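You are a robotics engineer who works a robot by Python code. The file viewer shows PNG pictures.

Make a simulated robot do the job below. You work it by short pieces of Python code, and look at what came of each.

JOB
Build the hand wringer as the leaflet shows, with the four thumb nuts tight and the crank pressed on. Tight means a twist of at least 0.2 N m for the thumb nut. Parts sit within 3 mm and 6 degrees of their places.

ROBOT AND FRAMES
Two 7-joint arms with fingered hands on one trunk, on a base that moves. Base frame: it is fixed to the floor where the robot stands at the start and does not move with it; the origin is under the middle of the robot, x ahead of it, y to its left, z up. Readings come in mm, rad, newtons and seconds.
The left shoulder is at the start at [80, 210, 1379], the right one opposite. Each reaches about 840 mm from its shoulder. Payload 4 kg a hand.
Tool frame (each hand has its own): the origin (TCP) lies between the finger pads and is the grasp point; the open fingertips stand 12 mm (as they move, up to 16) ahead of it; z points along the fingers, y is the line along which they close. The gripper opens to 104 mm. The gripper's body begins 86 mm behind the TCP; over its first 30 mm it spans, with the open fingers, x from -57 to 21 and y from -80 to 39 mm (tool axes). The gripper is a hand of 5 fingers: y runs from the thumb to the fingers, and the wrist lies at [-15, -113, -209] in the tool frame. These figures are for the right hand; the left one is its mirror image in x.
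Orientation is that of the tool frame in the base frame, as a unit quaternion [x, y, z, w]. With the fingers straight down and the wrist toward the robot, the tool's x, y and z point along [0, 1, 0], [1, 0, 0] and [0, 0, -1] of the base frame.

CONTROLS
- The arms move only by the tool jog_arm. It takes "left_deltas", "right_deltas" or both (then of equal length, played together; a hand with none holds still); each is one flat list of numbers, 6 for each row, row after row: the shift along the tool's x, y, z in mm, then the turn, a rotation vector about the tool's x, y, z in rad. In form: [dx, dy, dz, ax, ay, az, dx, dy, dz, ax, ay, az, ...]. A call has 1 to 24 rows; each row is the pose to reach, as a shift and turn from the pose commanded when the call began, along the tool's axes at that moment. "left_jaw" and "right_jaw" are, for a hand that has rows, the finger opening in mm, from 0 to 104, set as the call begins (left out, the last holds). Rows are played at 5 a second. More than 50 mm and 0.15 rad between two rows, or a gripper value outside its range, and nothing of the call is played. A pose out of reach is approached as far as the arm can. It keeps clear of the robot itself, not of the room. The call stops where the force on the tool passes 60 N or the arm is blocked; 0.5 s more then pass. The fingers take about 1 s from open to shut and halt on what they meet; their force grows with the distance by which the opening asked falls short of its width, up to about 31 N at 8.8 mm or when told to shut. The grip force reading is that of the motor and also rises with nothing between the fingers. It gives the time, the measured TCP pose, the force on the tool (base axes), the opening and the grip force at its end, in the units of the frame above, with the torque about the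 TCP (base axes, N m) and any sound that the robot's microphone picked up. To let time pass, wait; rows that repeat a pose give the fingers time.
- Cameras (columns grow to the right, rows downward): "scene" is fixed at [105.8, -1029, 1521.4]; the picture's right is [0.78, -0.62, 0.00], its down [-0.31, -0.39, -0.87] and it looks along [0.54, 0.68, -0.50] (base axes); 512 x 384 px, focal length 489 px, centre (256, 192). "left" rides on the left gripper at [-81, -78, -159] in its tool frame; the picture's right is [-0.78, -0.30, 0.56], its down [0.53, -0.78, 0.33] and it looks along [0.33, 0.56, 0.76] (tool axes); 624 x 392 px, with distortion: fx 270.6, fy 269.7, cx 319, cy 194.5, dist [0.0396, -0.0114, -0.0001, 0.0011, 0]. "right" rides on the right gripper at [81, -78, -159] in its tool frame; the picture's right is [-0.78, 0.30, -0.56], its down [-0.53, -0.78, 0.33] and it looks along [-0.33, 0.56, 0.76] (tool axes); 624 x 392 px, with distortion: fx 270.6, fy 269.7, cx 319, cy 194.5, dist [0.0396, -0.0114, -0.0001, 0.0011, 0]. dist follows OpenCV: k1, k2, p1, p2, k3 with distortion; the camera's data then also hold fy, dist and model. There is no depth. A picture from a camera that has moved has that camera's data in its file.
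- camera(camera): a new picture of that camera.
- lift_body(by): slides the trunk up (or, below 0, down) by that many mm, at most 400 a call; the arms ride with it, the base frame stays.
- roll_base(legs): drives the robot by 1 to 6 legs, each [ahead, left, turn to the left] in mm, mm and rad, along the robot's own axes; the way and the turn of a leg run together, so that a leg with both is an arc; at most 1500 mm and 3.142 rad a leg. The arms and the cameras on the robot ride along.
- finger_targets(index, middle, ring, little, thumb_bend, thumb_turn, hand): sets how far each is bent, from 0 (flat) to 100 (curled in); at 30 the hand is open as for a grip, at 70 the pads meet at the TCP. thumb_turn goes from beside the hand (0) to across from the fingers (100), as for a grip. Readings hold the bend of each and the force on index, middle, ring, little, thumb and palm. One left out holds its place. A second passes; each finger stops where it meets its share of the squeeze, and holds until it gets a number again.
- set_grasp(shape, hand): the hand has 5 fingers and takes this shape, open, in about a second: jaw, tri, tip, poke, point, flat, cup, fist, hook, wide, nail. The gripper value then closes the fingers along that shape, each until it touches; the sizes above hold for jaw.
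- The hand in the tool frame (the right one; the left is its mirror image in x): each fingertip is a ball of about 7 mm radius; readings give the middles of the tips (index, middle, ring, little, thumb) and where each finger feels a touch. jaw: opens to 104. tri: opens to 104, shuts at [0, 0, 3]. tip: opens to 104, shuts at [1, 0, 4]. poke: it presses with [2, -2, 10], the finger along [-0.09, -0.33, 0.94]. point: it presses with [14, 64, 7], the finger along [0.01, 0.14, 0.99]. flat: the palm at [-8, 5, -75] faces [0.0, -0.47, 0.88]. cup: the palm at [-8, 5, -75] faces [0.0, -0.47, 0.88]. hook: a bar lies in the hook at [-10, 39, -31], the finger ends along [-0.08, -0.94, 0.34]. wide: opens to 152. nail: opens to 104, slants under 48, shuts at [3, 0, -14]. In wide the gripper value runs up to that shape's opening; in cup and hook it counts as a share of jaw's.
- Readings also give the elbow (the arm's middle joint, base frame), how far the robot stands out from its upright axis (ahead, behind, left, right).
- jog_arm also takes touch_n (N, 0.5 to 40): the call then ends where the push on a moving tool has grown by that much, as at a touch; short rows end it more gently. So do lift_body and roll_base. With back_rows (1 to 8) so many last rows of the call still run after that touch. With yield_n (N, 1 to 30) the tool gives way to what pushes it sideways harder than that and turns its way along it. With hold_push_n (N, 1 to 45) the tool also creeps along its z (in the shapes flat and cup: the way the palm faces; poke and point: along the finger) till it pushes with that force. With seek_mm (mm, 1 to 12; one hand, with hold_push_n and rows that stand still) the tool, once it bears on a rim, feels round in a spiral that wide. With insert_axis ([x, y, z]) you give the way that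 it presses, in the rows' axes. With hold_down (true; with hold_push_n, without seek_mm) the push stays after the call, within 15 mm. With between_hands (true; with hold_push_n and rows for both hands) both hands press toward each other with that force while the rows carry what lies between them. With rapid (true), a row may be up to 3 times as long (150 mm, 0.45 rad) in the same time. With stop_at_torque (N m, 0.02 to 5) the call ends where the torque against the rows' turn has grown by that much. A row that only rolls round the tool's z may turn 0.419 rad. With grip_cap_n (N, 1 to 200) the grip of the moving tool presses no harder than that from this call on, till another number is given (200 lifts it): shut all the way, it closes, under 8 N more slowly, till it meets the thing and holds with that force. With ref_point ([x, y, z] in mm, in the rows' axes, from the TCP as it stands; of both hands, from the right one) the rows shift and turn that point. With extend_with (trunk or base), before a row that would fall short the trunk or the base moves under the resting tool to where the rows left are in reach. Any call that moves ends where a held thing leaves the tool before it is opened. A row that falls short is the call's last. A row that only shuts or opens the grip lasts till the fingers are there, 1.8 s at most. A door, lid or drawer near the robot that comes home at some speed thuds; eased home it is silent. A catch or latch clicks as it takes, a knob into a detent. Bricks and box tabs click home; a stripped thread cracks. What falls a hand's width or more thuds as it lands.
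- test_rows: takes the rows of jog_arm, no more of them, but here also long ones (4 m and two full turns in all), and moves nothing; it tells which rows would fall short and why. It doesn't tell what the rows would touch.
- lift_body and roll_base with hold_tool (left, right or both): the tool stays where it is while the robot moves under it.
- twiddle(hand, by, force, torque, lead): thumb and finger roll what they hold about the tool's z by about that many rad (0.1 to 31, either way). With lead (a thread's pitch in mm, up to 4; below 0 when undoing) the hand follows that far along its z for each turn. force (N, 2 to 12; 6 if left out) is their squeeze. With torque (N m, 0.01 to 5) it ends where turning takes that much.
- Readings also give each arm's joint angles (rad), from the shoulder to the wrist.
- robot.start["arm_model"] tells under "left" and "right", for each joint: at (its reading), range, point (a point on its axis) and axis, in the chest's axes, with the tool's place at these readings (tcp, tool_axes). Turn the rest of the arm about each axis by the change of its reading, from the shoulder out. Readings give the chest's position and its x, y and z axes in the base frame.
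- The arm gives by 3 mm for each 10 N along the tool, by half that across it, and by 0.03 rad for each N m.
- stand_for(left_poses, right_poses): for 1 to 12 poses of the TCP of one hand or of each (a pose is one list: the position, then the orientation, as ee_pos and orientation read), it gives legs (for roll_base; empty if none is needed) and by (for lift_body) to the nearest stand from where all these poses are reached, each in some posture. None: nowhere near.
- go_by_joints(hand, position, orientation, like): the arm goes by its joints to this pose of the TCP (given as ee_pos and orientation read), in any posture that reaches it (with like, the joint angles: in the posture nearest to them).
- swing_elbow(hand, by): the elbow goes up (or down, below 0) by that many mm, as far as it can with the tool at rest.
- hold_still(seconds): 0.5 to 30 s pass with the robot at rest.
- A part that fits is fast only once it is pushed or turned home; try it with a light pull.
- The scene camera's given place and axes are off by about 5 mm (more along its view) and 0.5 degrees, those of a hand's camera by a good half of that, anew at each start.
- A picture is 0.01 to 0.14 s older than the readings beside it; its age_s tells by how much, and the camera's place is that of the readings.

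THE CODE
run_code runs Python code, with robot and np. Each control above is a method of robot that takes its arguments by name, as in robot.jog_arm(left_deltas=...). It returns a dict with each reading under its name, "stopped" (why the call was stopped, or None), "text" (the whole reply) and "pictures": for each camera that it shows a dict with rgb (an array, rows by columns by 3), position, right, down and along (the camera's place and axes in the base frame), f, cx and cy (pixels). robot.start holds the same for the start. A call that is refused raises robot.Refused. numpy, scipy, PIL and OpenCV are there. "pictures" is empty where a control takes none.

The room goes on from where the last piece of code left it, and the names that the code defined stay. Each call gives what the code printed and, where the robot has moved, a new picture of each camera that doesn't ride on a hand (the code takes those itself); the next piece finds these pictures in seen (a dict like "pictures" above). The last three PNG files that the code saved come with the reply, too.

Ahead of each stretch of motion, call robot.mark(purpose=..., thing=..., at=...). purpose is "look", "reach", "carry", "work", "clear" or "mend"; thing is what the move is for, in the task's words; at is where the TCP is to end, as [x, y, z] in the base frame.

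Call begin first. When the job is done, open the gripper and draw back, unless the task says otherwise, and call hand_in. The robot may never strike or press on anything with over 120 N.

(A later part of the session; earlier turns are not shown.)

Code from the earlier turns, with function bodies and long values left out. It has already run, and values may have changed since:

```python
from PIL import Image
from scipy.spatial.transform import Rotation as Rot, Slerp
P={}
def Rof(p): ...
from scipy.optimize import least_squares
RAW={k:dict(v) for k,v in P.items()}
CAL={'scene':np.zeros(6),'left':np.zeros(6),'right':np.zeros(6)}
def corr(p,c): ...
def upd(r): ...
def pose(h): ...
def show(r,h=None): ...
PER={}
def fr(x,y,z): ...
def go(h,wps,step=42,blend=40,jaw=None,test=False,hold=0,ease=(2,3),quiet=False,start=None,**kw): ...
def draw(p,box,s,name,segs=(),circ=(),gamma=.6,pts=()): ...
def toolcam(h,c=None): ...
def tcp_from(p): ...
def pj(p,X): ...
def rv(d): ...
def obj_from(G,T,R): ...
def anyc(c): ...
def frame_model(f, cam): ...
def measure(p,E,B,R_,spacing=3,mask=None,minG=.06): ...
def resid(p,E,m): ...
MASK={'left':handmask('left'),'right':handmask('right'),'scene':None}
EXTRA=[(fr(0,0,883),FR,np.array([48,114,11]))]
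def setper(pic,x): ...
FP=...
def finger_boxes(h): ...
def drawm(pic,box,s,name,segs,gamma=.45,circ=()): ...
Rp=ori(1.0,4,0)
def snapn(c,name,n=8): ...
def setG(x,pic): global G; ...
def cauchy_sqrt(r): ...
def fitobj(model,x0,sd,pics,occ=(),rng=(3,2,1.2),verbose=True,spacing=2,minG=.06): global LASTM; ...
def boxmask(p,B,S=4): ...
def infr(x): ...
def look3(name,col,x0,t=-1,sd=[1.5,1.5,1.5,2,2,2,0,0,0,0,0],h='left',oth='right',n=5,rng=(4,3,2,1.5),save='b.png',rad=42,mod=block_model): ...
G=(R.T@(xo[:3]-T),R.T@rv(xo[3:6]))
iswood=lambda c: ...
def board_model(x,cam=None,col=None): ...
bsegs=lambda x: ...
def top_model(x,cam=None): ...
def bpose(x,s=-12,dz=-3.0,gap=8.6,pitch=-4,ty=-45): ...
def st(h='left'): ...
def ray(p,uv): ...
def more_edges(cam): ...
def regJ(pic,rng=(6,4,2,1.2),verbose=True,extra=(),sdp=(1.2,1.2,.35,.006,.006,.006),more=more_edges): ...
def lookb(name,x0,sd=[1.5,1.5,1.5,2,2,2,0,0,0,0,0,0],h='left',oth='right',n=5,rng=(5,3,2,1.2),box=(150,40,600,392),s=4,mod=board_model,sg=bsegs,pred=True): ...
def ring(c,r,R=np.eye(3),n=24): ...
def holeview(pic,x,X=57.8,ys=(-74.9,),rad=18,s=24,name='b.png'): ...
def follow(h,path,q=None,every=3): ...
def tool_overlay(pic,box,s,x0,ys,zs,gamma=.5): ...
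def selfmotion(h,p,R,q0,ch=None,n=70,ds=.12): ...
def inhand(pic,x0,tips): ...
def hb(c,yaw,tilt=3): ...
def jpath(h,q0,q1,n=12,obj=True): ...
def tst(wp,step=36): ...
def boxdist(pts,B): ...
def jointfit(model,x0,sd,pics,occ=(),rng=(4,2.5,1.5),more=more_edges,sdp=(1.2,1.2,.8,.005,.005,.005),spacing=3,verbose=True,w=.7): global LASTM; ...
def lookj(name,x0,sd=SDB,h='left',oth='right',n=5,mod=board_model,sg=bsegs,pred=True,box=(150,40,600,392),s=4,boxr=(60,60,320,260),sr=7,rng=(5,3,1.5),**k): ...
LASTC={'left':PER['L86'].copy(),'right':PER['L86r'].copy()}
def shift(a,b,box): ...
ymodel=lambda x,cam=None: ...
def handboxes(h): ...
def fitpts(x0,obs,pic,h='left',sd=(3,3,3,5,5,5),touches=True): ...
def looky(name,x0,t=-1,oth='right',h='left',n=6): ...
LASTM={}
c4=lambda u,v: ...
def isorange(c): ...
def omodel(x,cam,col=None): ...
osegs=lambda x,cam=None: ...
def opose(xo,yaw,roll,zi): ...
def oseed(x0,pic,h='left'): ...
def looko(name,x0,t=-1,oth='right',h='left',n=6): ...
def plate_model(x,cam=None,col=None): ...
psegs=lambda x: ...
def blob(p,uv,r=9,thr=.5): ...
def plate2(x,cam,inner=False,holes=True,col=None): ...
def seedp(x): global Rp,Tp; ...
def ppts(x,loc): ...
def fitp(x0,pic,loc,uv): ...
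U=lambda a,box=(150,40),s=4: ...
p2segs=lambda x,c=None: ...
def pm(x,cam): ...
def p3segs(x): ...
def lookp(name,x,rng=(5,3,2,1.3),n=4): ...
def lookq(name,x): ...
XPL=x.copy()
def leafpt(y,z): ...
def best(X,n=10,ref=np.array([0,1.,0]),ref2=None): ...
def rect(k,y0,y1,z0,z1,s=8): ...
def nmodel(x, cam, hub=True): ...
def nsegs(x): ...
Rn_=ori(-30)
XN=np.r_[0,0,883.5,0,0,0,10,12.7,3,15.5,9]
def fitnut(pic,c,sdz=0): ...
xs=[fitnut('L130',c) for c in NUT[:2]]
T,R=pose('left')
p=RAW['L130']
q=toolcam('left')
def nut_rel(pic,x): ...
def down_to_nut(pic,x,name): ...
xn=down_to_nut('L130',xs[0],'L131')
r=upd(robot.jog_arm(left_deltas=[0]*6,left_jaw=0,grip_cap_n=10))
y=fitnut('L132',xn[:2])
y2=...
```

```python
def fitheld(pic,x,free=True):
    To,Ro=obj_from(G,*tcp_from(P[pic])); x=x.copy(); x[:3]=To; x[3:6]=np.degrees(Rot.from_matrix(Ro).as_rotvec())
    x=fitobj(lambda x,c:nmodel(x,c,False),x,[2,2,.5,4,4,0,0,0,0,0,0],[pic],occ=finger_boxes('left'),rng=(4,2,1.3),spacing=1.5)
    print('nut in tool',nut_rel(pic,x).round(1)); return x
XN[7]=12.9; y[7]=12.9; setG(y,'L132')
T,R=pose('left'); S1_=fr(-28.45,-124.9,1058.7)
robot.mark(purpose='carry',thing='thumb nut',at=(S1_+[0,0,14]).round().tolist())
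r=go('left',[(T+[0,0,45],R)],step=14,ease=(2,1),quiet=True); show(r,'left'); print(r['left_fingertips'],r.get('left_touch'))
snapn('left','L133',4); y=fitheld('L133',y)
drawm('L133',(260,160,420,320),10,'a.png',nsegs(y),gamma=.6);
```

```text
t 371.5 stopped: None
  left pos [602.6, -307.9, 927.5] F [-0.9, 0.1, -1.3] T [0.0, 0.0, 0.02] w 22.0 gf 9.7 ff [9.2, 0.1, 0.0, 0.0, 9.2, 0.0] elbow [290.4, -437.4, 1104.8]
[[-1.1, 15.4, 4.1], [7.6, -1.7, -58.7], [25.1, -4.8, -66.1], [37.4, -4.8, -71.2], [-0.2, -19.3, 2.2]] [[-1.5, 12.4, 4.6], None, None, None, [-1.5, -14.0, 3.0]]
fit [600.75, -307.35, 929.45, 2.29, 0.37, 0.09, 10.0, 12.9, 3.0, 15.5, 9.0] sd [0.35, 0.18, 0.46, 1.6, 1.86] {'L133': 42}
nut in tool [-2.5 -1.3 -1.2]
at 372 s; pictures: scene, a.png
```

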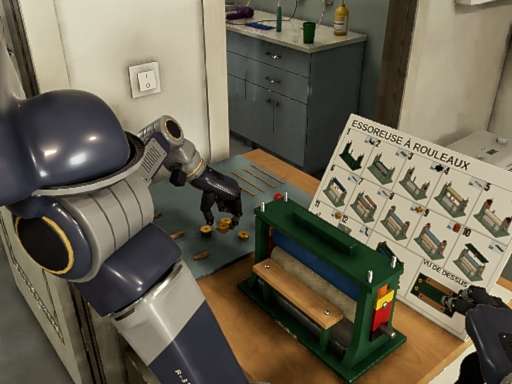

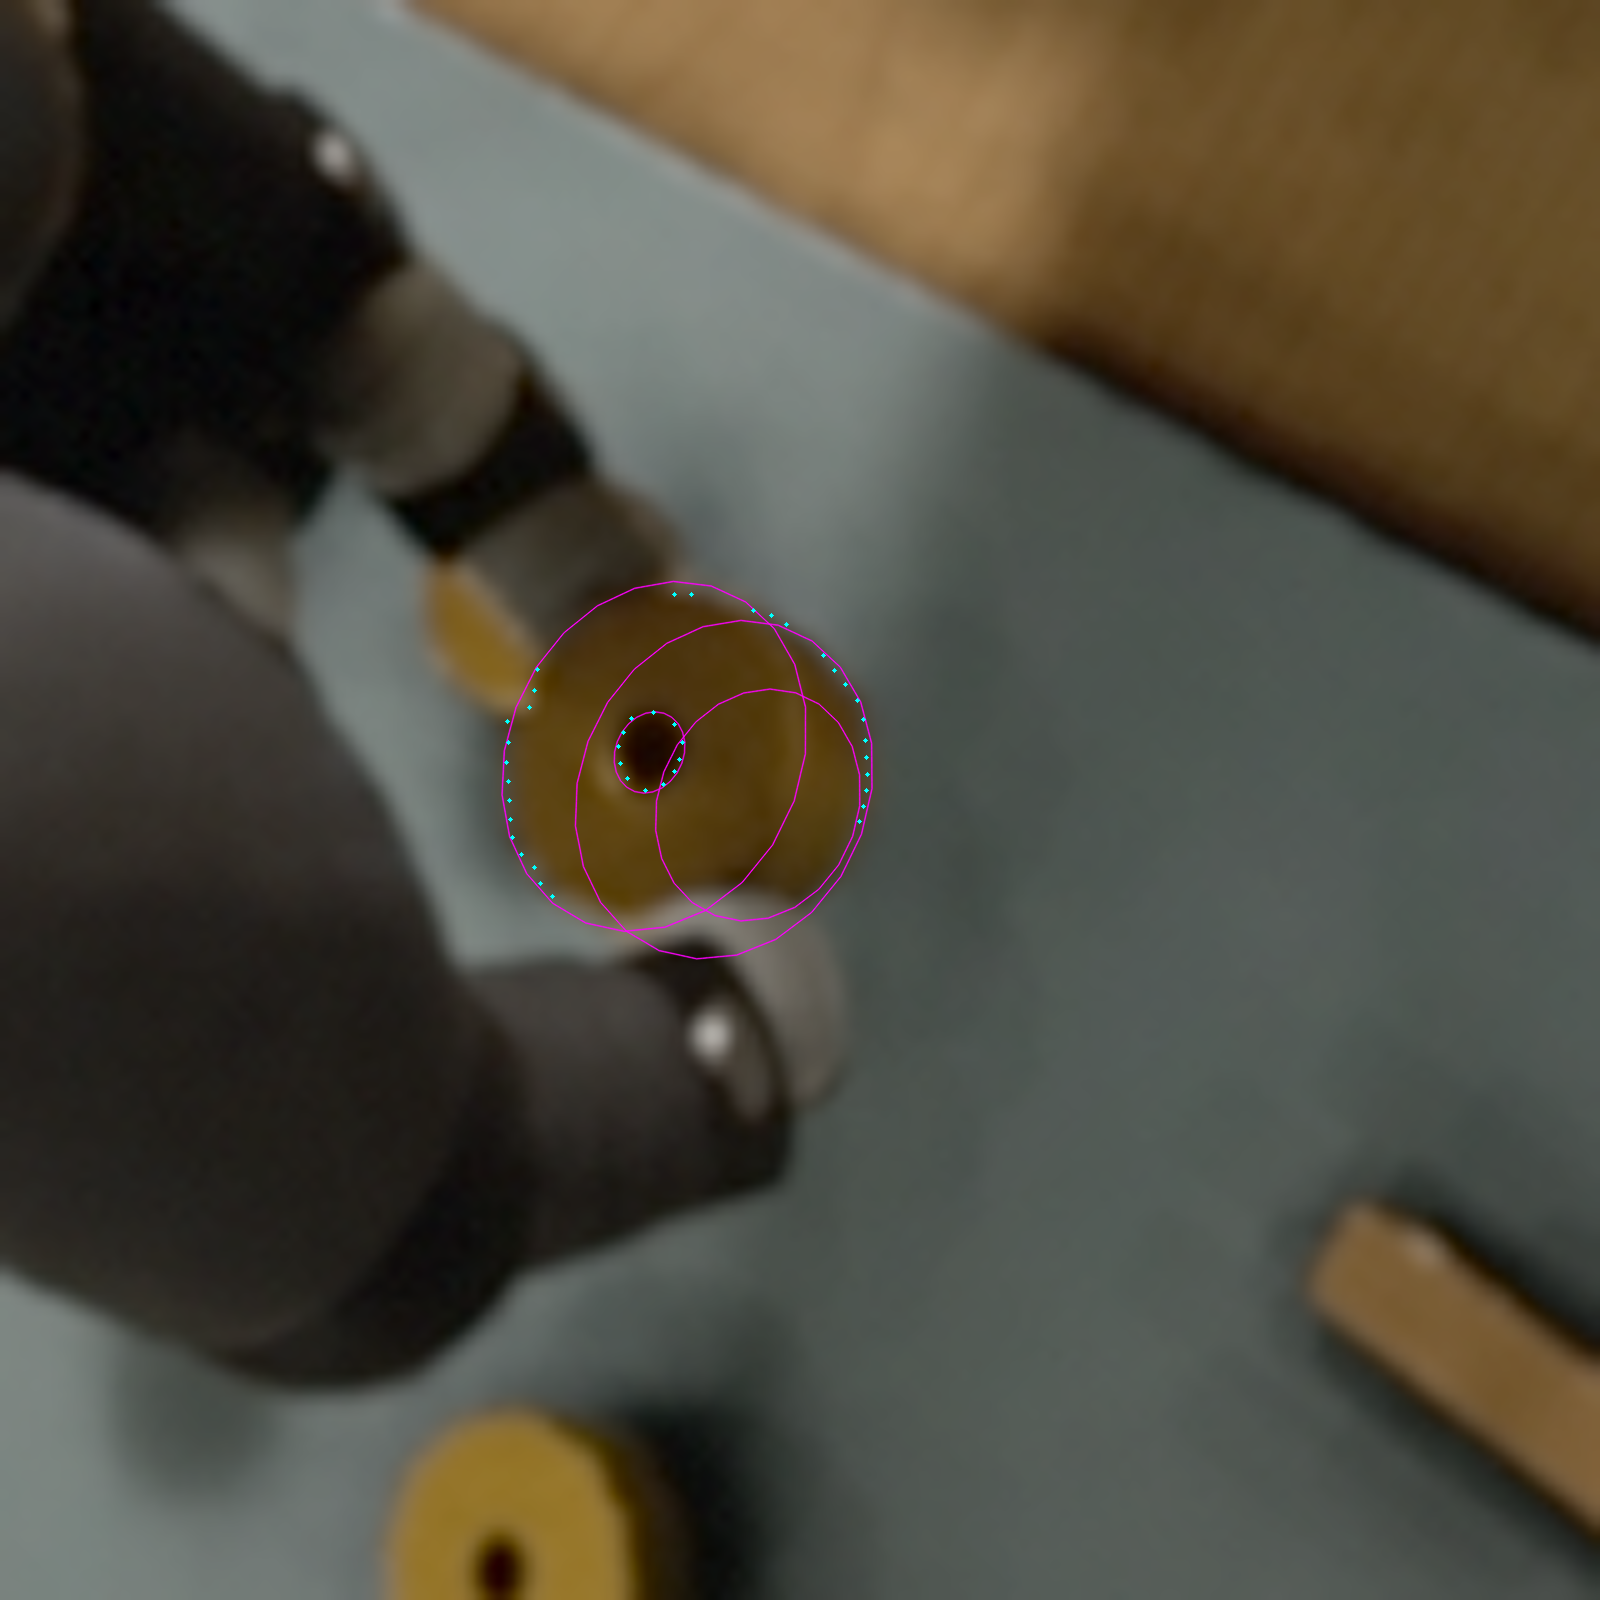

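```python
setG(y,'L133')
def plate_edges(cam):
    global Tp,Rp
    seedp(XPL); E,_=plate2(XPL,cam,False,holes=False,col=anyc); return E+more_edges(cam)
PBOX=plate2(XPL,np.array([0,0,2000.]))[1]
def carry_nut(S,gap=6):
    T,R=pose('left'); Th=np.r_[S[:2],S[2]+gap+15.5]-Rn_@G[0]
    wp=[(np.array([T[0]-3,min(T[1],-300)-10,1095.]),Rn_,60),(np.array([Th[0],max(Th[1]+35,Th[1]*.3+(-330)*.7) if Th[1]>-500 else -430,1118.]),Rn_,40),(Th+[0,0,28],Rn_,22),(Th,Rn_)]
    rr=tst(wp)
    if 'every row' not in rr['text']: return None
    r=go('left',wp,step=34,ease=(2,6),quiet=True); show(r,'left'); print(r['left_fingertips'],r.get('left_touch')); return r
def lookn(name,x,S,n=4,rng=(4,2.5,1.5),pred=True,sd=(2,2,2,3,3,0,0,0,0,0,0),oth=True):
    x=np.array(x,float); snapn('left',name,n); snapn('right',name+'r',n); pics=[name,name+'r']
    for i in pics: setper(i,LASTC[P[i]['cam']])
    if pred: To,Ro=obj_from(G,*tcp_from(P[name])); x[:3]=To; x[3:6]=np.degrees(Rot.from_matrix(Ro).as_rotvec()); print('pred',(x[:3]-S).round(1),x[3:5].round(1))
    occ=finger_boxes('left')[::4]+PBOX
    for i in pics:   # register on the frame and plate first
        c=P[i]['cam']; z=PER[i].copy(); sdp=np.array([1.5,1.5,1.2,.005,.005,.005]); Bn=nmodel(x,P[i]['position'])[1]; Bn=[(Bn[0][0],Bn[0][1],np.array([13,13,12.]))]
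        for R_ in(6,3,1.5):
            p=corr(RAW[i],CAL[c]+z); E,B=frame_model(FP,p['position']); m=measure(p,E,B+EXTRA+occ+Bn+NBOX,R_,mask=MASK[c]); E2=plate_edges(p['position']); m2=measure(p,E2,B+occ+Bn+NBOX,R_,mask=MASK[c],spacing=3); m2[:,0]+=len(E); m=np.r_[m,m2]; k=max(1,np.sqrt(len(m)/40))
            z=least_squares(lambda w:np.r_[cauchy_sqrt(resid(corr(RAW[i],CAL[c]+w),E+E2,m)/.7)/k,w/sdp],z,x_scale=sdp).x
        T0=tcp_from(P[i])[0]; setper(i,z)
        if i==name and pred: x[:3]=obj_from(G,*tcp_from(P[name]))[0]
    x=jointfit(nmodel,x,sd,pics,occ+NBOX,rng=rng,more=plate_edges,spacing=1.5,verbose=False)
    for i in pics: LASTC[P[i]['cam']]=PER[i].copy()
    bot=x[:3]-rv(x[3:6])[:,2]*15.5; print('top',(x[:3]-S).round(1),'bottom',(bot-S).round(1),'tilt',x[3:5].round(1),'in tool',nut_rel(name,x).round(1),[len(LASTM[i]) for i in pics])
    ims=[]
    for i,w,s in((name,50,10),(name+'r',25,20)):
        u=pj(P[i],x[:3]-[0,0,10]).round().astype(int); u=np.maximum(u,w); ims.append(drawm(i,(u[0]-w,u[1]-w,u[0]+w,u[1]+w),s,None,nsegs(x)+[[S,S-[0,0,18]],ring(S,3,np.eye(3))],gamma=.6))
    Image.fromarray(np.hstack(ims)).save('a.png'); return x
NBOX=[]
r=carry_nut(S1_)
if r: y=lookn('L134',y,S1_); drawm('L134',(0,0,624,392),3,'b.png',nsegs(y)+p3segs(XPL),gamma=.6)
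```

```text
every row is in reach
t 376.1 stopped: None
  left pos [594.0, -695.7, 1081.1] F [0.3, 0.1, -0.1] T [0.0, -0.02, 0.01] w 22.1 gf 9.5 ff [8.9, 0.1, 0.1, 0.0, 9.0, 0.0] elbow [254.6, -485.4, 1193.1]
[[-1.1, 15.4, 4.1], [7.6, -1.7, -58.7], [25.1, -4.8, -66.1], [37.4, -4.8, -71.2], [-1.7, -19.9, 2.9]] [[-2.2, 12.5, 4.0], None, None, None, [-2.5, -15.0, 2.8]]
noise 4.21
noise 11.45
pred [ 0.7  3.6 21.6] [1.6 0.1]
top [-0.5 -0.4 23.5] bottom [-0.1  0.6  8. ] tilt [ 3.6 -1.4] in tool [-3.6 -1.4 -1.5] [139, 249]
at 376 s; pictures: scene, a.png, b.png
```

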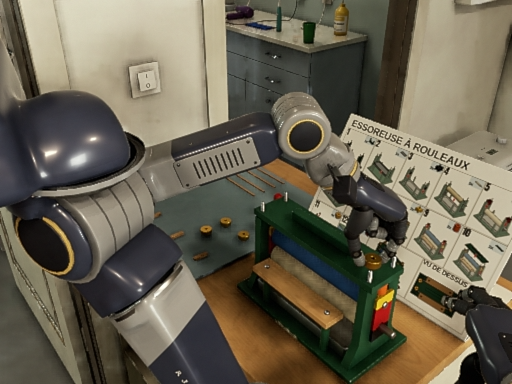

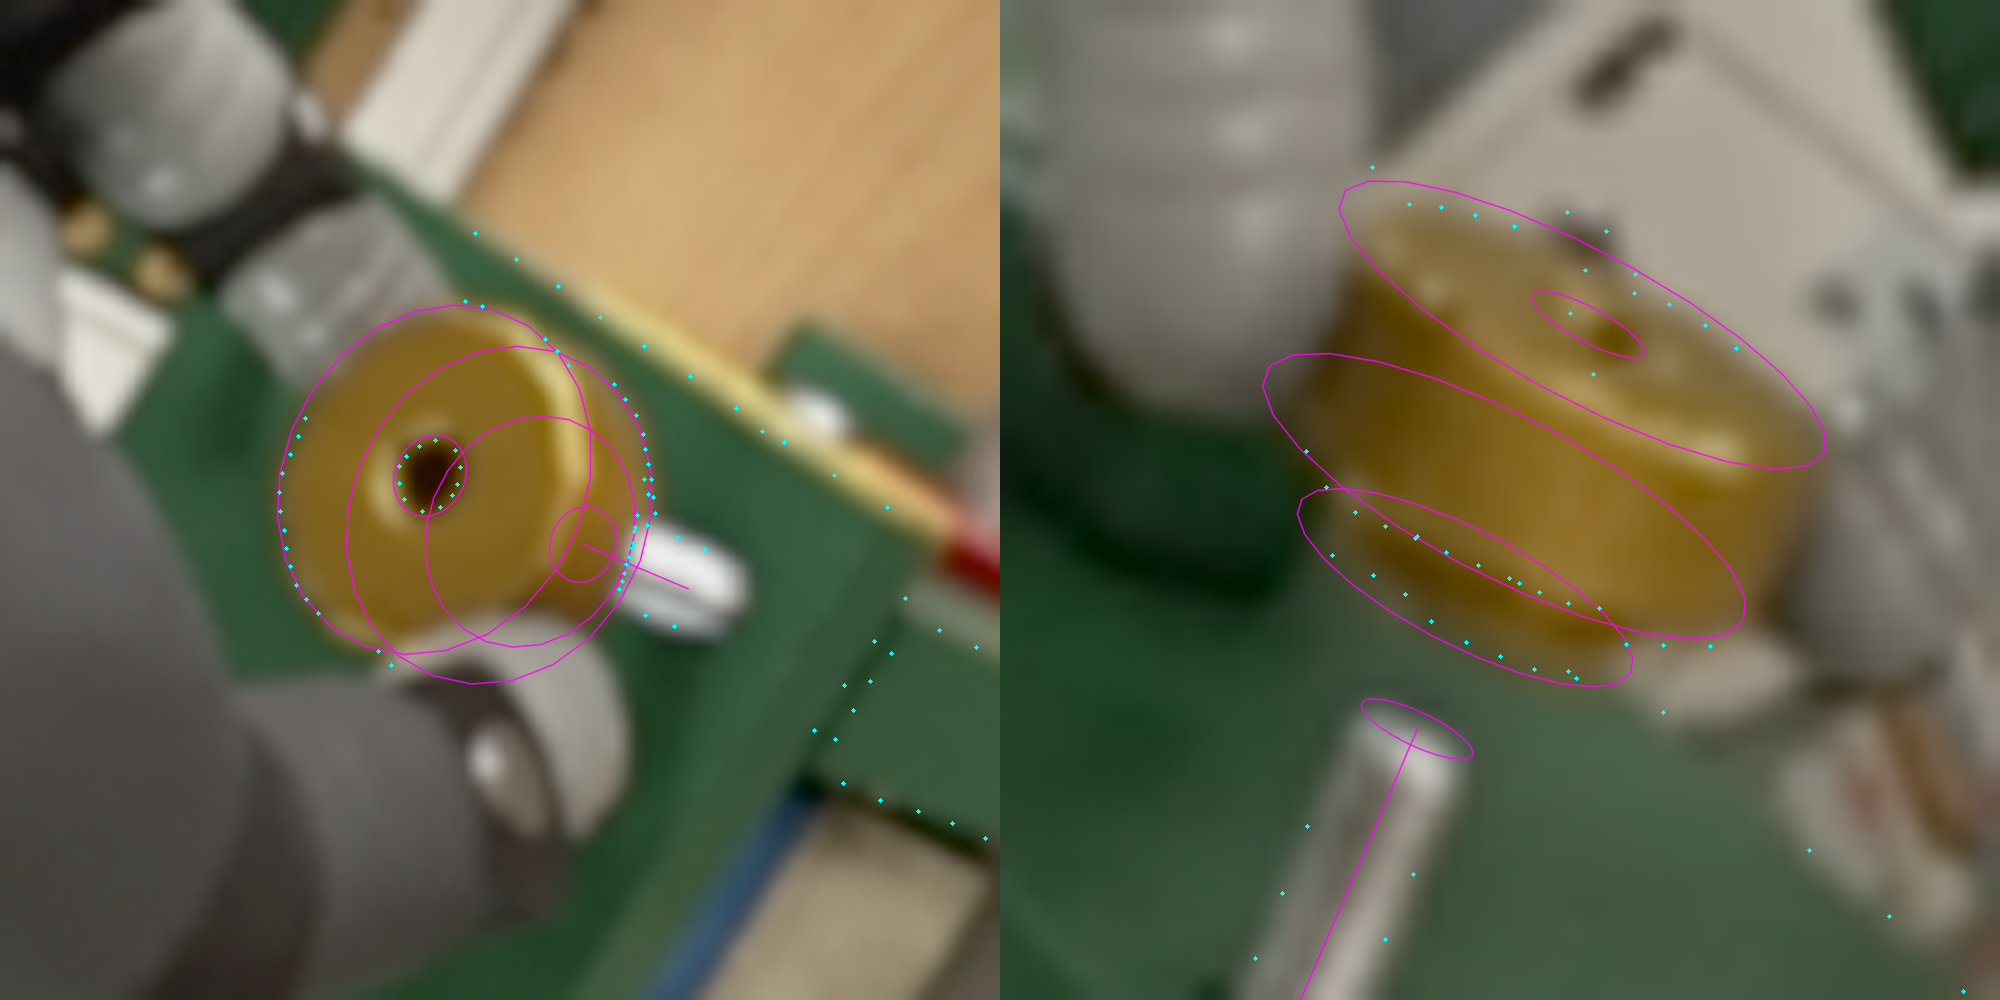

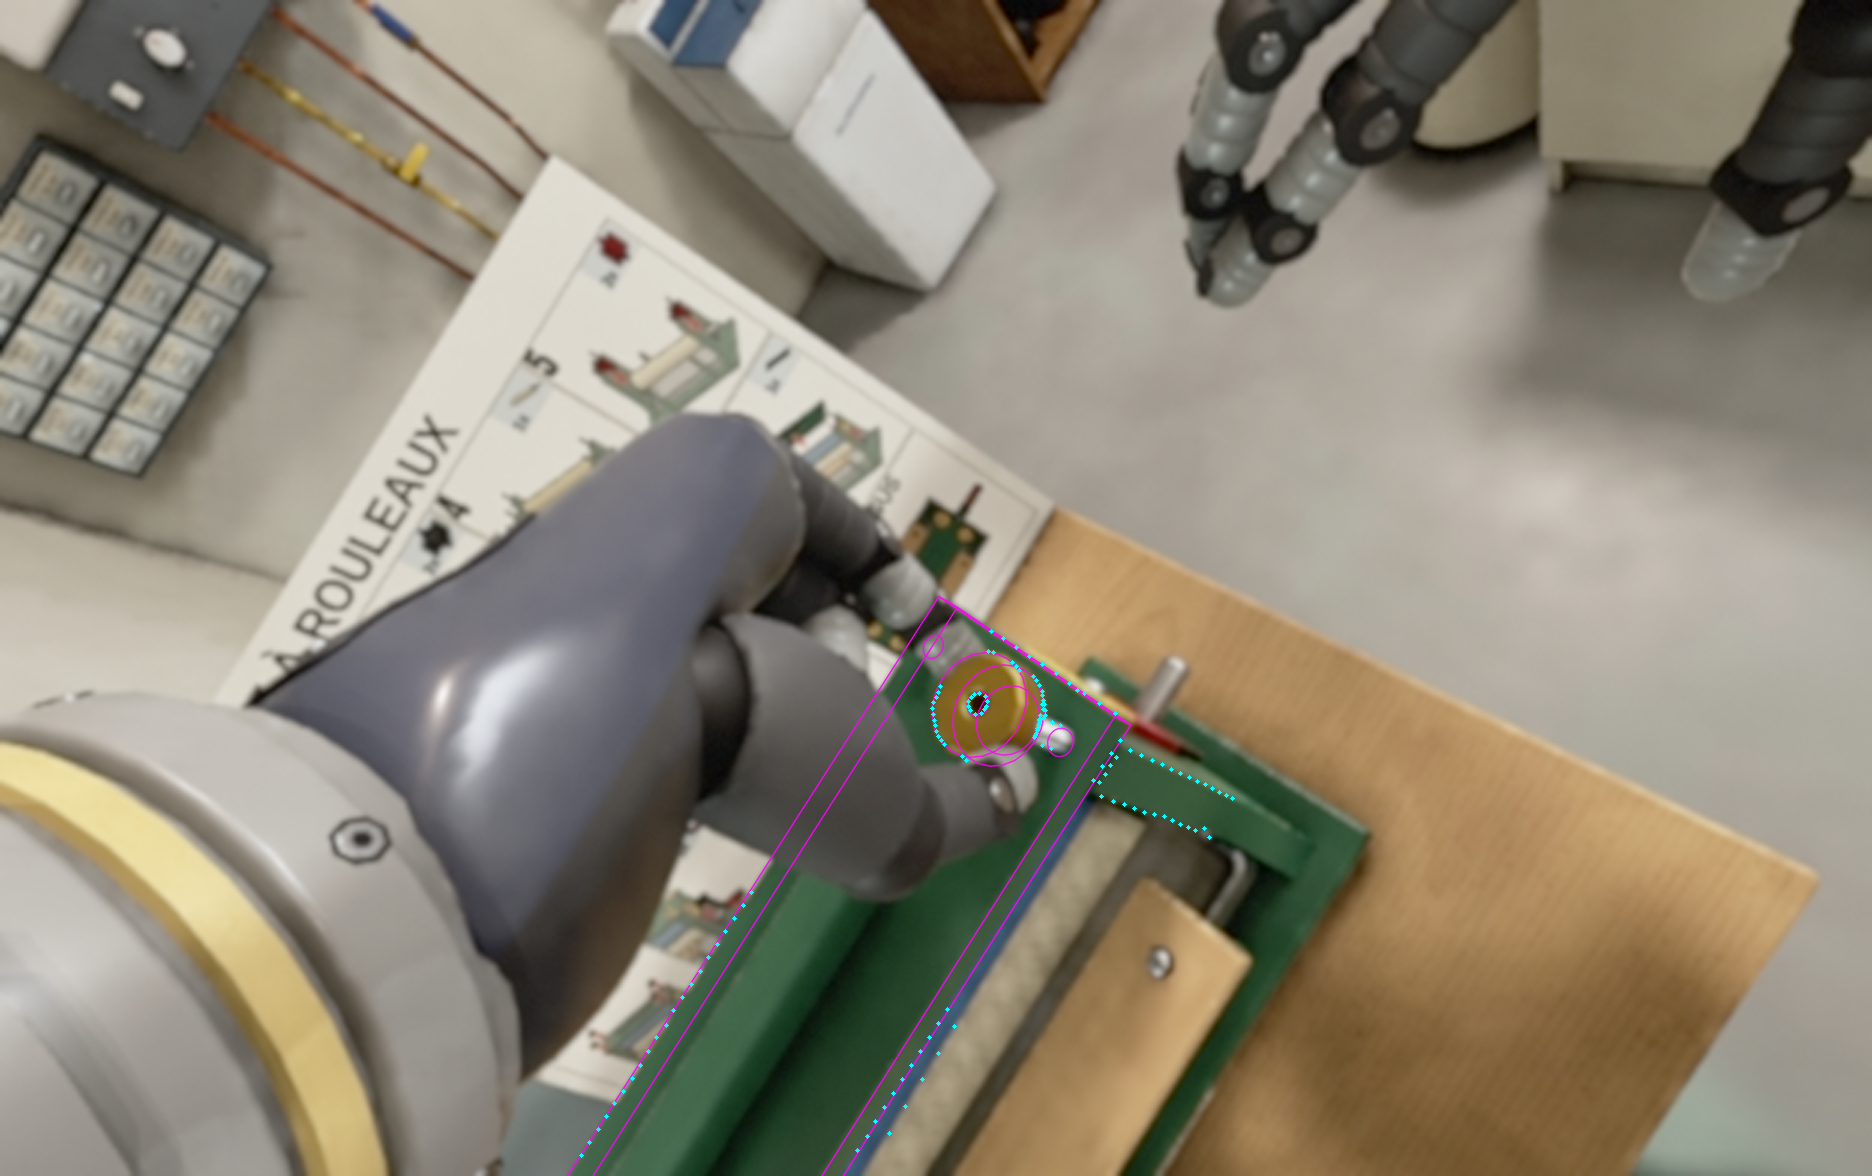

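```python
setG(y,'L134'); T,R=pose('left')
r=go('left',[(T+[0.3,-0.1,-22],R)],step=2.5,ease=(1,1),touch_n=2.5); print(r['left_fingertips'],r.get('left_touch'))
y=lookn('L135',y,S1_)
```

```text
t 378.6 stopped: None
  left pos [594.8, -697.5, 1058.6] F [0.1, 0.6, -0.3] T [0.03, 0.02, 0.02] w 21.9 gf 9.8 ff [9.1, 0.1, 0.1, 0.0, 8.9, 0.0] elbow [251.6, -480.8, 1180.0]
  err [ 0.5 -1.7 -0.5] [0. 0. 0.]
[[-1.1, 15.4, 4.1], [7.6, -1.7, -58.7], [25.1, -4.8, -66.1], [37.4, -4.8, -71.2], [-1.7, -19.9, 2.9]] [[-2.2, 12.3, 4.4], None, None, None, [-1.9, -14.3, 3.3]]
noise 6.37
pred [-0.  -1.5  1.8] [ 3.6 -1.3]
top [-0.8 -0.5  2.1] bottom [ -0.2   0.3 -13.4] tilt [ 2.9 -2.2] in tool [-4.5 -2.2 -2.6] [118, 243]
at 379 s; pictures: scene, a.png
```

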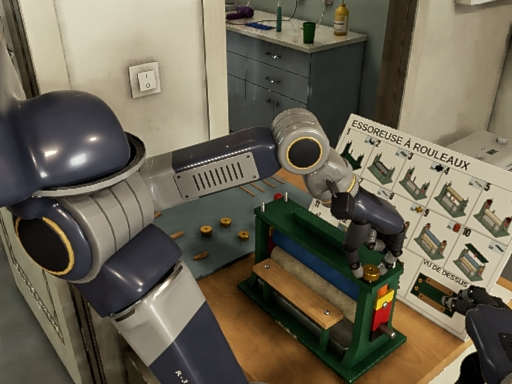

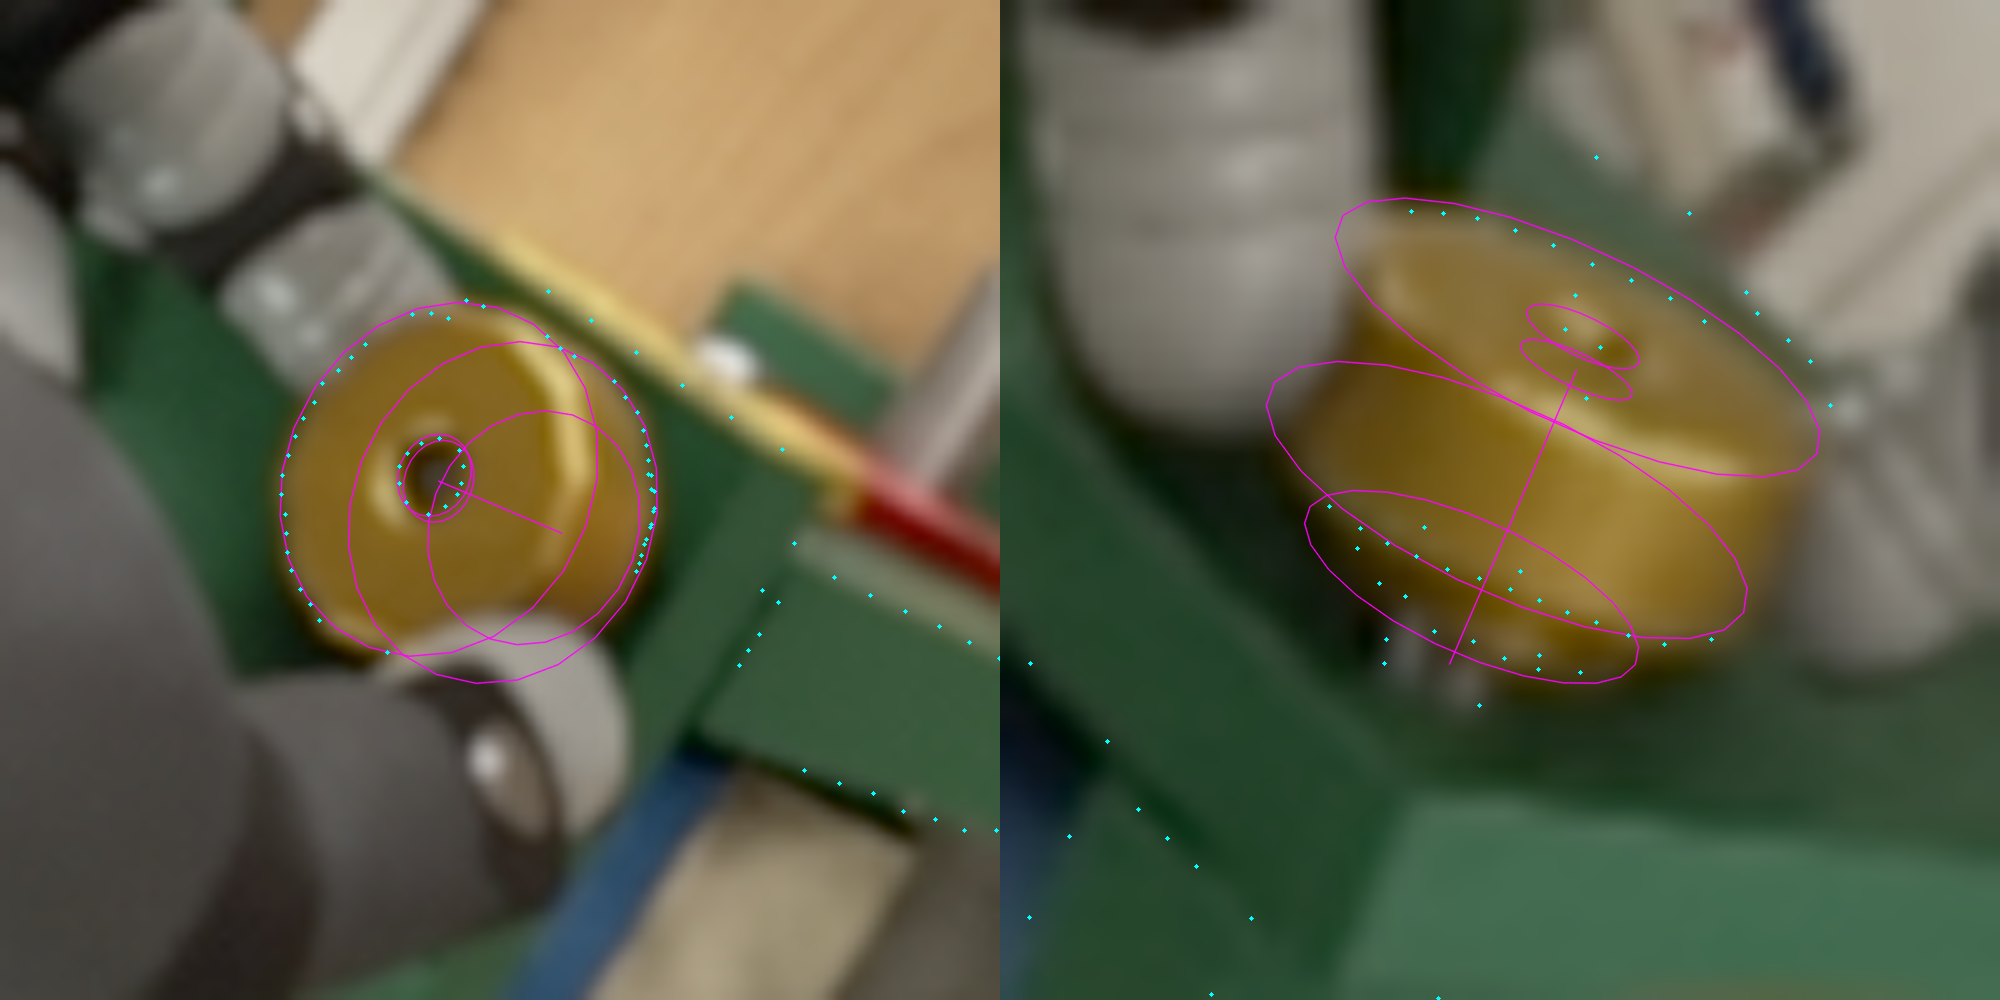

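```python
setG(y,'L135'); T,R=pose('left')
r=go('left',[(T+[-0.2,0.3,-7],R)],step=1.5,ease=(0,0),touch_n=2.5); print(r['left_fingertips'],r.get('left_touch')); print(r['text'][:300])
y=lookn('L136',y,S1_)
```

```text
t 380.0 stopped: stopped in row 4 (left hand): the force on the tool changed by as much as was asked; the commanded pose now lies on the row's line, as far along as the tool got
  left pos [593.5, -694.9, 1057.4] F [1.1, -0.1, 1.7] T [-0.01, 0.02, 0.01] w 22.0 gf 10.3 ff [9.5, 0.0, 0.0, 0.0, 8.9, 0.1] elbow [251.2, -483.2, 1179.8]
  err [-1.1  2.3  5.8] [0. 0. 0.]
[[-1.1, 15.4, 4.1], [7.6, -1.7, -58.7], [25.1, -4.8, -66.1], [37.4, -4.8, -71.2], [-1.0, -17.5, 2.1]] [[-2.5, 11.6, 3.9], None, None, None, [-1.9, -12.9, 2.2]]
clock: 380.0
left_ee_pos: [593.5, -694.9, 1057.4]
left_orientation: [0.865, 0.502, -0.002, 0.004]
left_ft_force: [1.1, -0.1, 1.7]
left_wrist_torque: [-0.01, 0.02, 0.01]
left_grip_width: 22.0
left_gripper_force: 10.3
left_shape: tip
left_bend: [63.0, 100.0, 100.0, 100.0, 61.0, 100.0]
left_finger forc
noise 8.74
noise 8.25
pred [-1.  -0.7  1.2] [ 2.9 -2.3]
top [-1.4 -0.6  0.8] bottom [ -0.8   0.2 -14.6] tilt [ 2.8 -2.2] in tool [-4.7 -2.2 -3.1] [114, 240]
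at 380 s; pictures: scene, a.png
```

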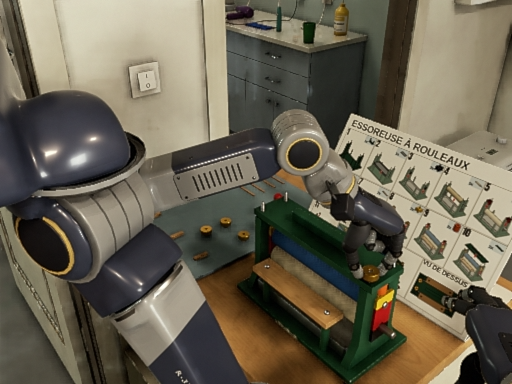

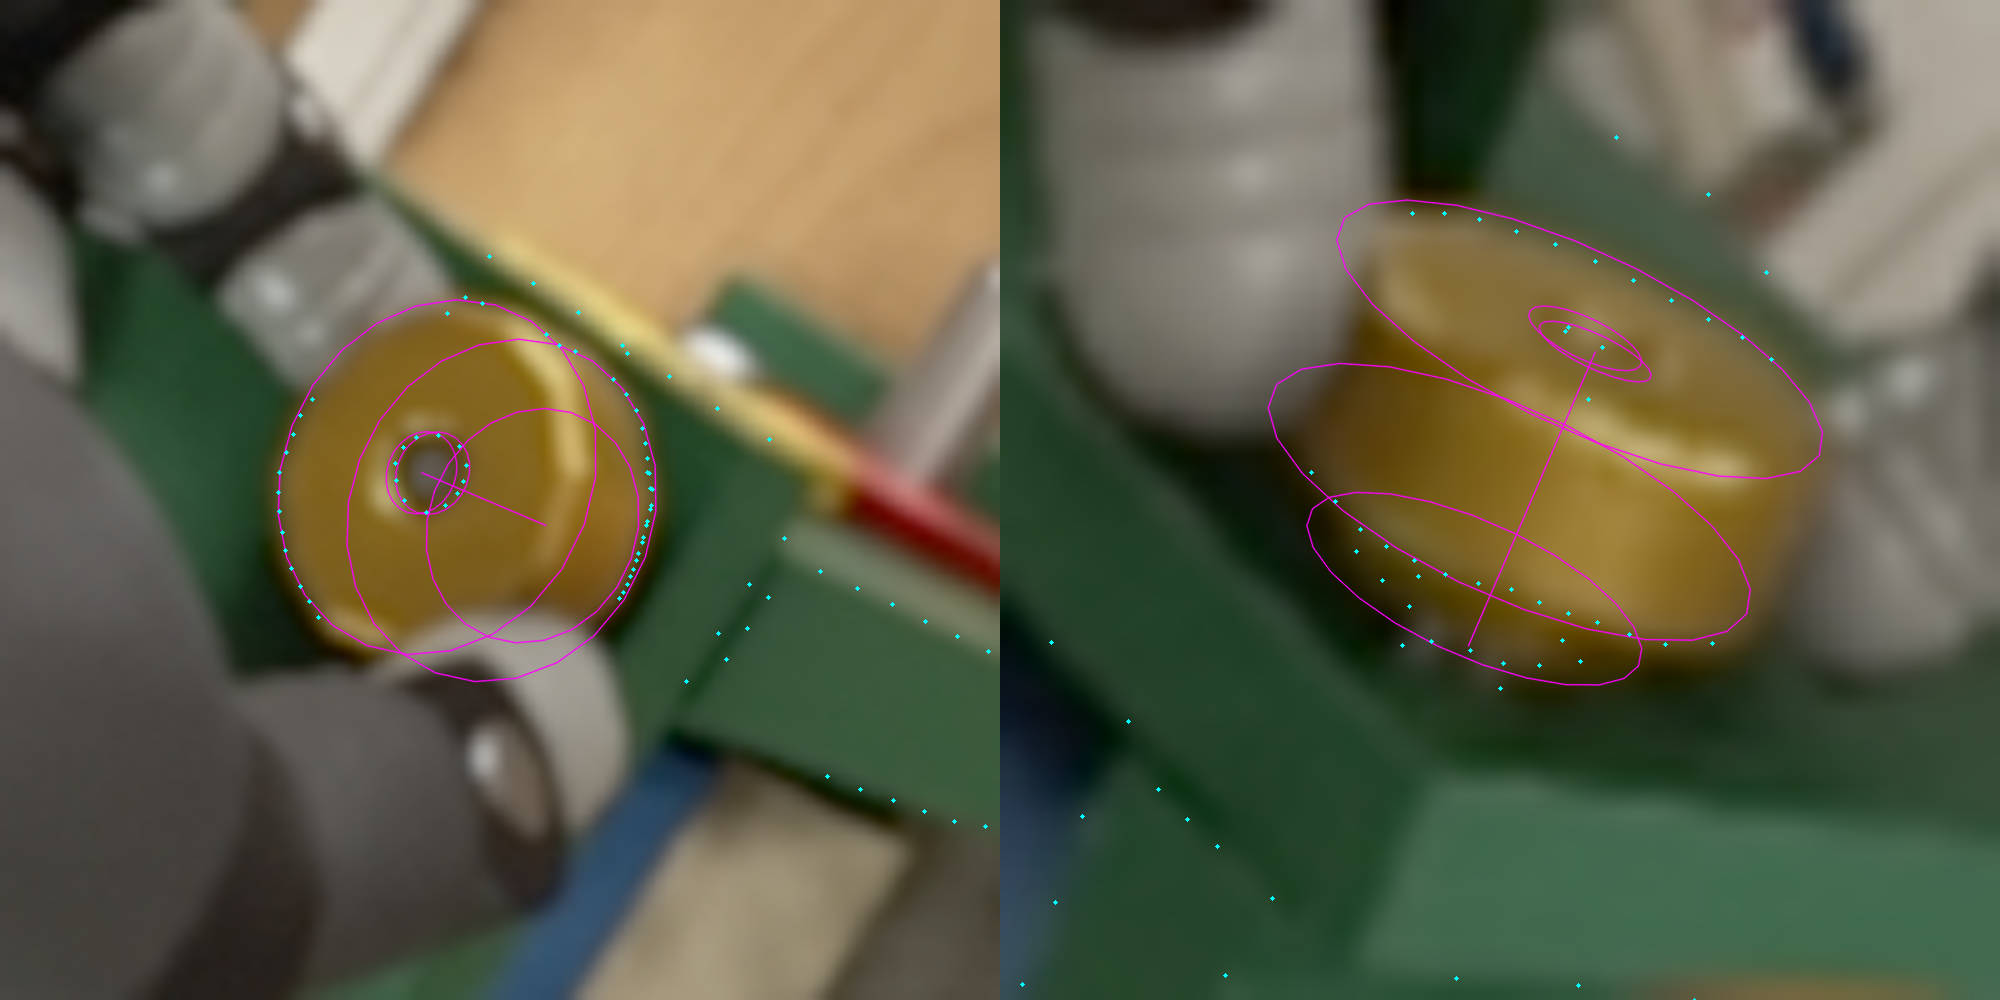

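```python
robot.mark(purpose='work',thing='thumb nut',at=(S1_+[0,0,-4]).round().tolist())
T,R=pose('left')
r=upd(robot.jog_arm(left_deltas=[0]*6+[-1.5,-.4,0,0,0,0]+[-3,-.8,0,0,0,0],left_jaw=32)); show(r,'left'); print(r['left_fingertips'])
y=lookn('L137',y,S1_,pred=False)
```

```text
t 381.7 stopped: None
  left pos [592.1, -697.6, 1055.9] F [0.1, 0.1, 0.1] T [-0.03, -0.02, 0.01] w 32.3 gf 0.0 ff [0.1, 0.1, 0.0, 0.1, 0.0, 0.1] elbow [248.0, -481.2, 1177.8]
[[0.1, 22.9, 3.2], [8.5, -2.5, -48.8], [24.3, -8.2, -56.0], [37.7, -8.2, -62.4], [0.6, -23.5, 3.2]]
noise 3.21
noise 5.5
top [-1.7 -0.8  0.9] bottom [ -1.    0.1 -14.5] tilt [ 3.1 -2.5] in tool [-2.3 -2.  -4.4] [134, 250]
at 382 s; pictures: scene, a.png
```

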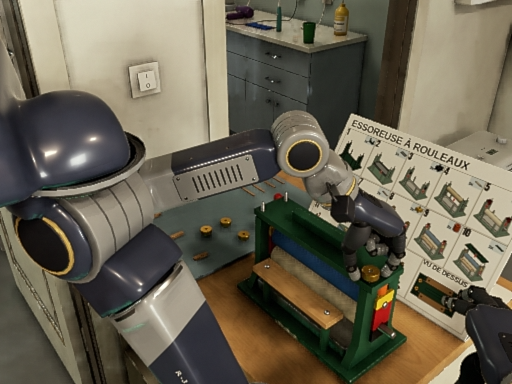

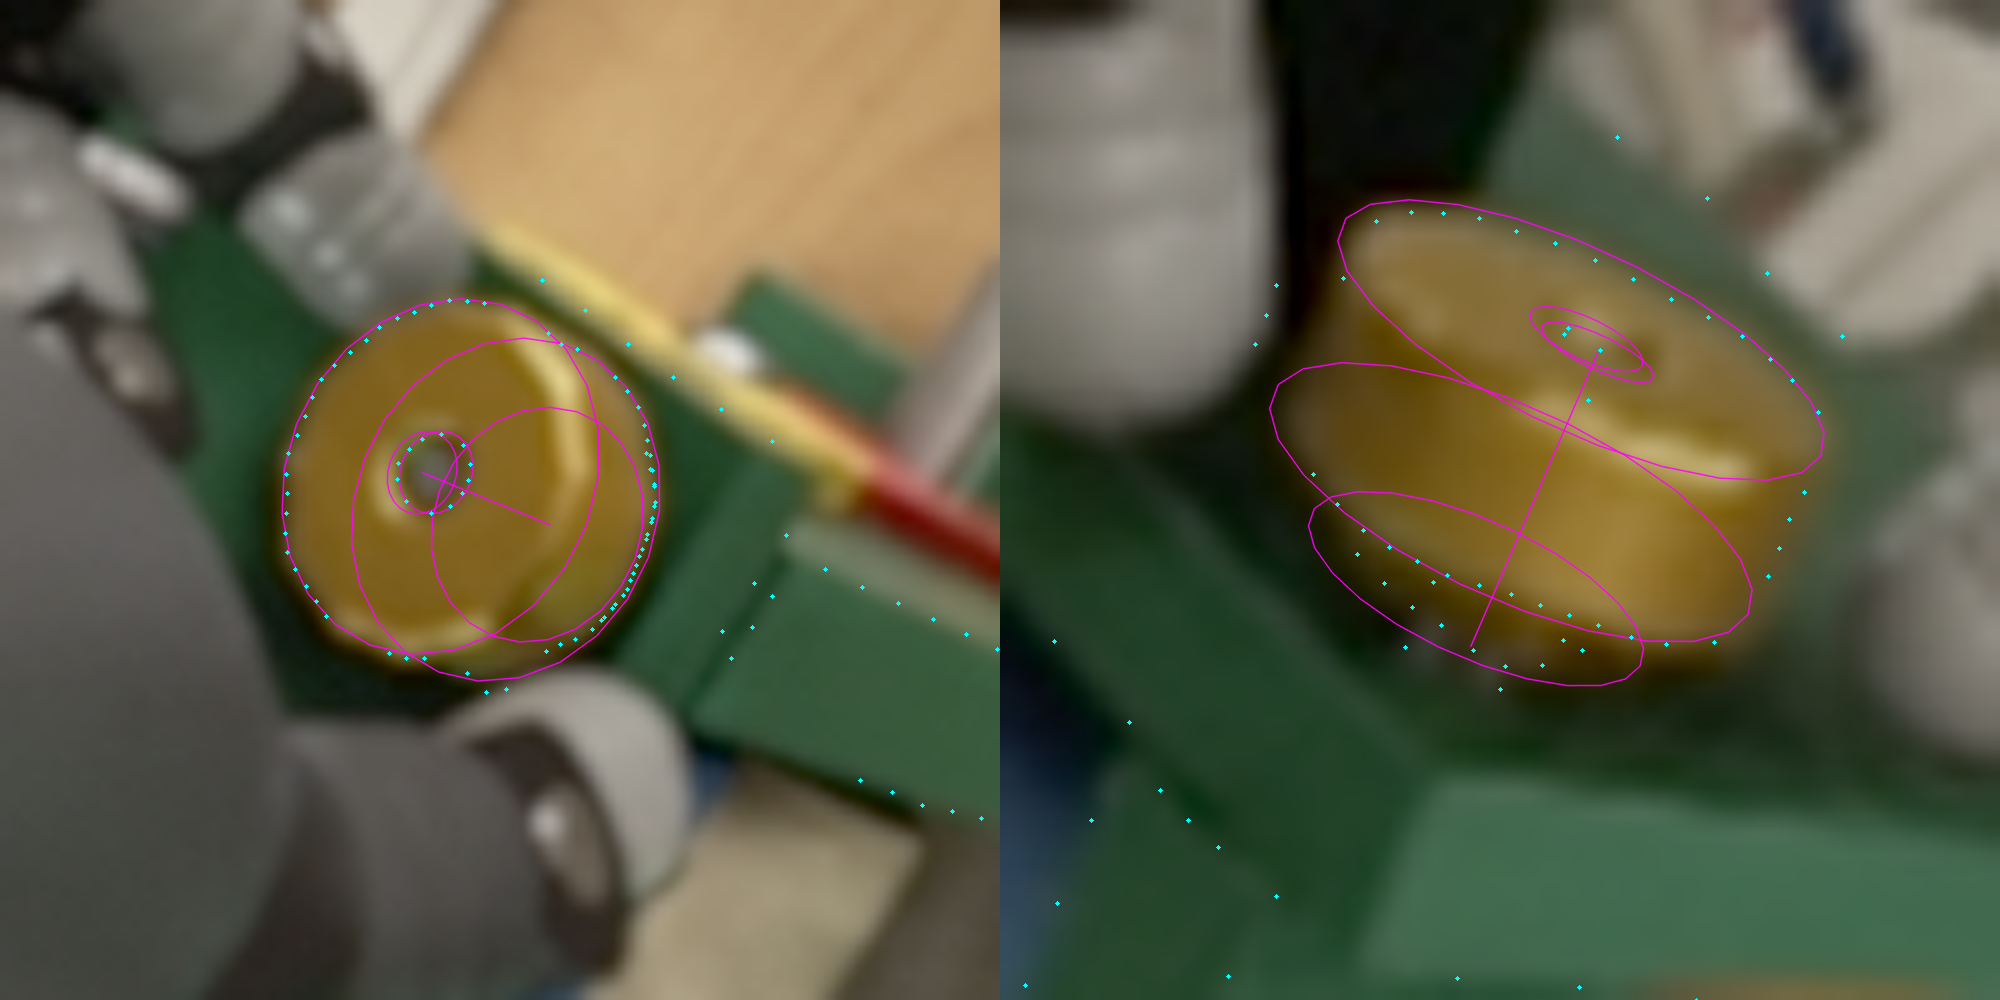

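```python
x=np.r_[S1_+[0,0,.3],0,0,0,10,13,3,15.5,9]
x=jointfit(nmodel,x,[0,0,2,0,0,0,1,.6,.5,1,1],['L137','L137r'],finger_boxes('left')[::4]+PBOX,rng=(2,1.3),more=plate_edges,spacing=1.5); print(nut_rel('L137',x).round(1))
XS=x.copy()
r=upd(robot.twiddle(hand='left',by=6.3,force=6,torque=0.15,lead=1.0)); print(r['text'])
SDZ=[0,0,2,0,0,0,0,0,0,0,0]
y=lookn('L138',x,S1_,pred=False,sd=SDZ)
```

```text
joint [1059.29, 11.44, 13.06, 2.95, 14.44, 10.54] sd [0.34, 0.35, 0.15, 0.28, 0.47, 0.36]
   L137 [-0.8915, -0.8495, -0.0588, -0.0007, -0.0012, 0.0044] 58 79 mad 0.12 0.18
   L137r [0.0494, 0.1542, 0.1168, -0.0027, -0.0021, -0.0007] 201 49 mad 0.27 0.21
in frame [ -28.4 -124.9 1059.3] [0.  0.  0.3]
[-0.9 -0.8 -3. ]
clock: 404.4
left_ee_pos: [592.3, -697.9, 1056.5]
left_orientation: [0.865, 0.502, -0.002, 0.004]
left_ft_force: [-0.2, 0.8, -0.1]
left_mean force: [0.91, -0.48, 0.29]
left_wrist_torque: [0.01, 0.01, 0.03]
left_grip_width: 29.4
left_gripper_force: 0.0
left_shape: tip
left_bend: [57.0, 93.0, 95.0, 96.0, 59.0, 100.0]
left_finger forces: [0.0, 0.0, 0.0, 0.0, 0.0, 0.1]
left_fingertips: [[-1.1, 21.6, 3.7], [9.2, -2.6, -46.6], [25.3, -6.1, -54.7], [36.2, -8.5, -62.0], [1.0, -24.1, 2.9]]
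left_joint angles: [-1.428, 1.304, 1.045, 0.995, -1.08, -1.183, 0.068]
left_elbow: [248.0, -481.2, 1177.8]
right_ee_pos: [558.7, -854.1, 1051.9]
right_orientation: [0.387, 0.869, 0.307, 0.038]
right_ft_force: [0.1, 0.4, 0.0]
right_mean force: [-0.03, -0.16, -0.05]
right_wrist_torque: [0.0, 0.0, 0.03]
right_grip_width: 103.8
right_gripper_force: 0.1
right_shape: jaw
right_bend: [30.0, 30.0, 30.0, 30.0, 30.0, 97.0]
right_finger forces: [0.0, 0.0, 0.1, 0.1, 0.1, 0.0]
right_fingertips: [[6.1, 57.9, 3.5], [-10.8, 58.8, 4.1], [-27.9, 59.4, -0.3], [-42.7, 57.3, -18.5], [-0.2, -58.3, 2.1]]
right_joint angles: [1.121, 0.731, -0.035, 1.204, 1.412, -2.009, -1.126]
right_elbow: [302.5, -783.5, 1030.9]
trunk travel left (down, up): [-642.0, 198.0]
robot x, y, heading: [146.0, -404.7, -0.004]
stands out: [499.0, 270.0, 280.0, 681.0]
chest position: [148.0, -407.3, 1265.4]
chest axes: [[1.0, -0.0046, -0.0019], [0.0046, 1.0, 0.0025], [0.0019, -0.0025, 1.0]]
fingers rolled: 6.266
strokes: 10
top [ 0.   0.  -0.6] bottom [  0.    0.  -16.1] tilt [0. 0.] in tool [-0.9 -0.4 -2. ] [130, 255]
at 404 s; pictures: scene, a.png
```

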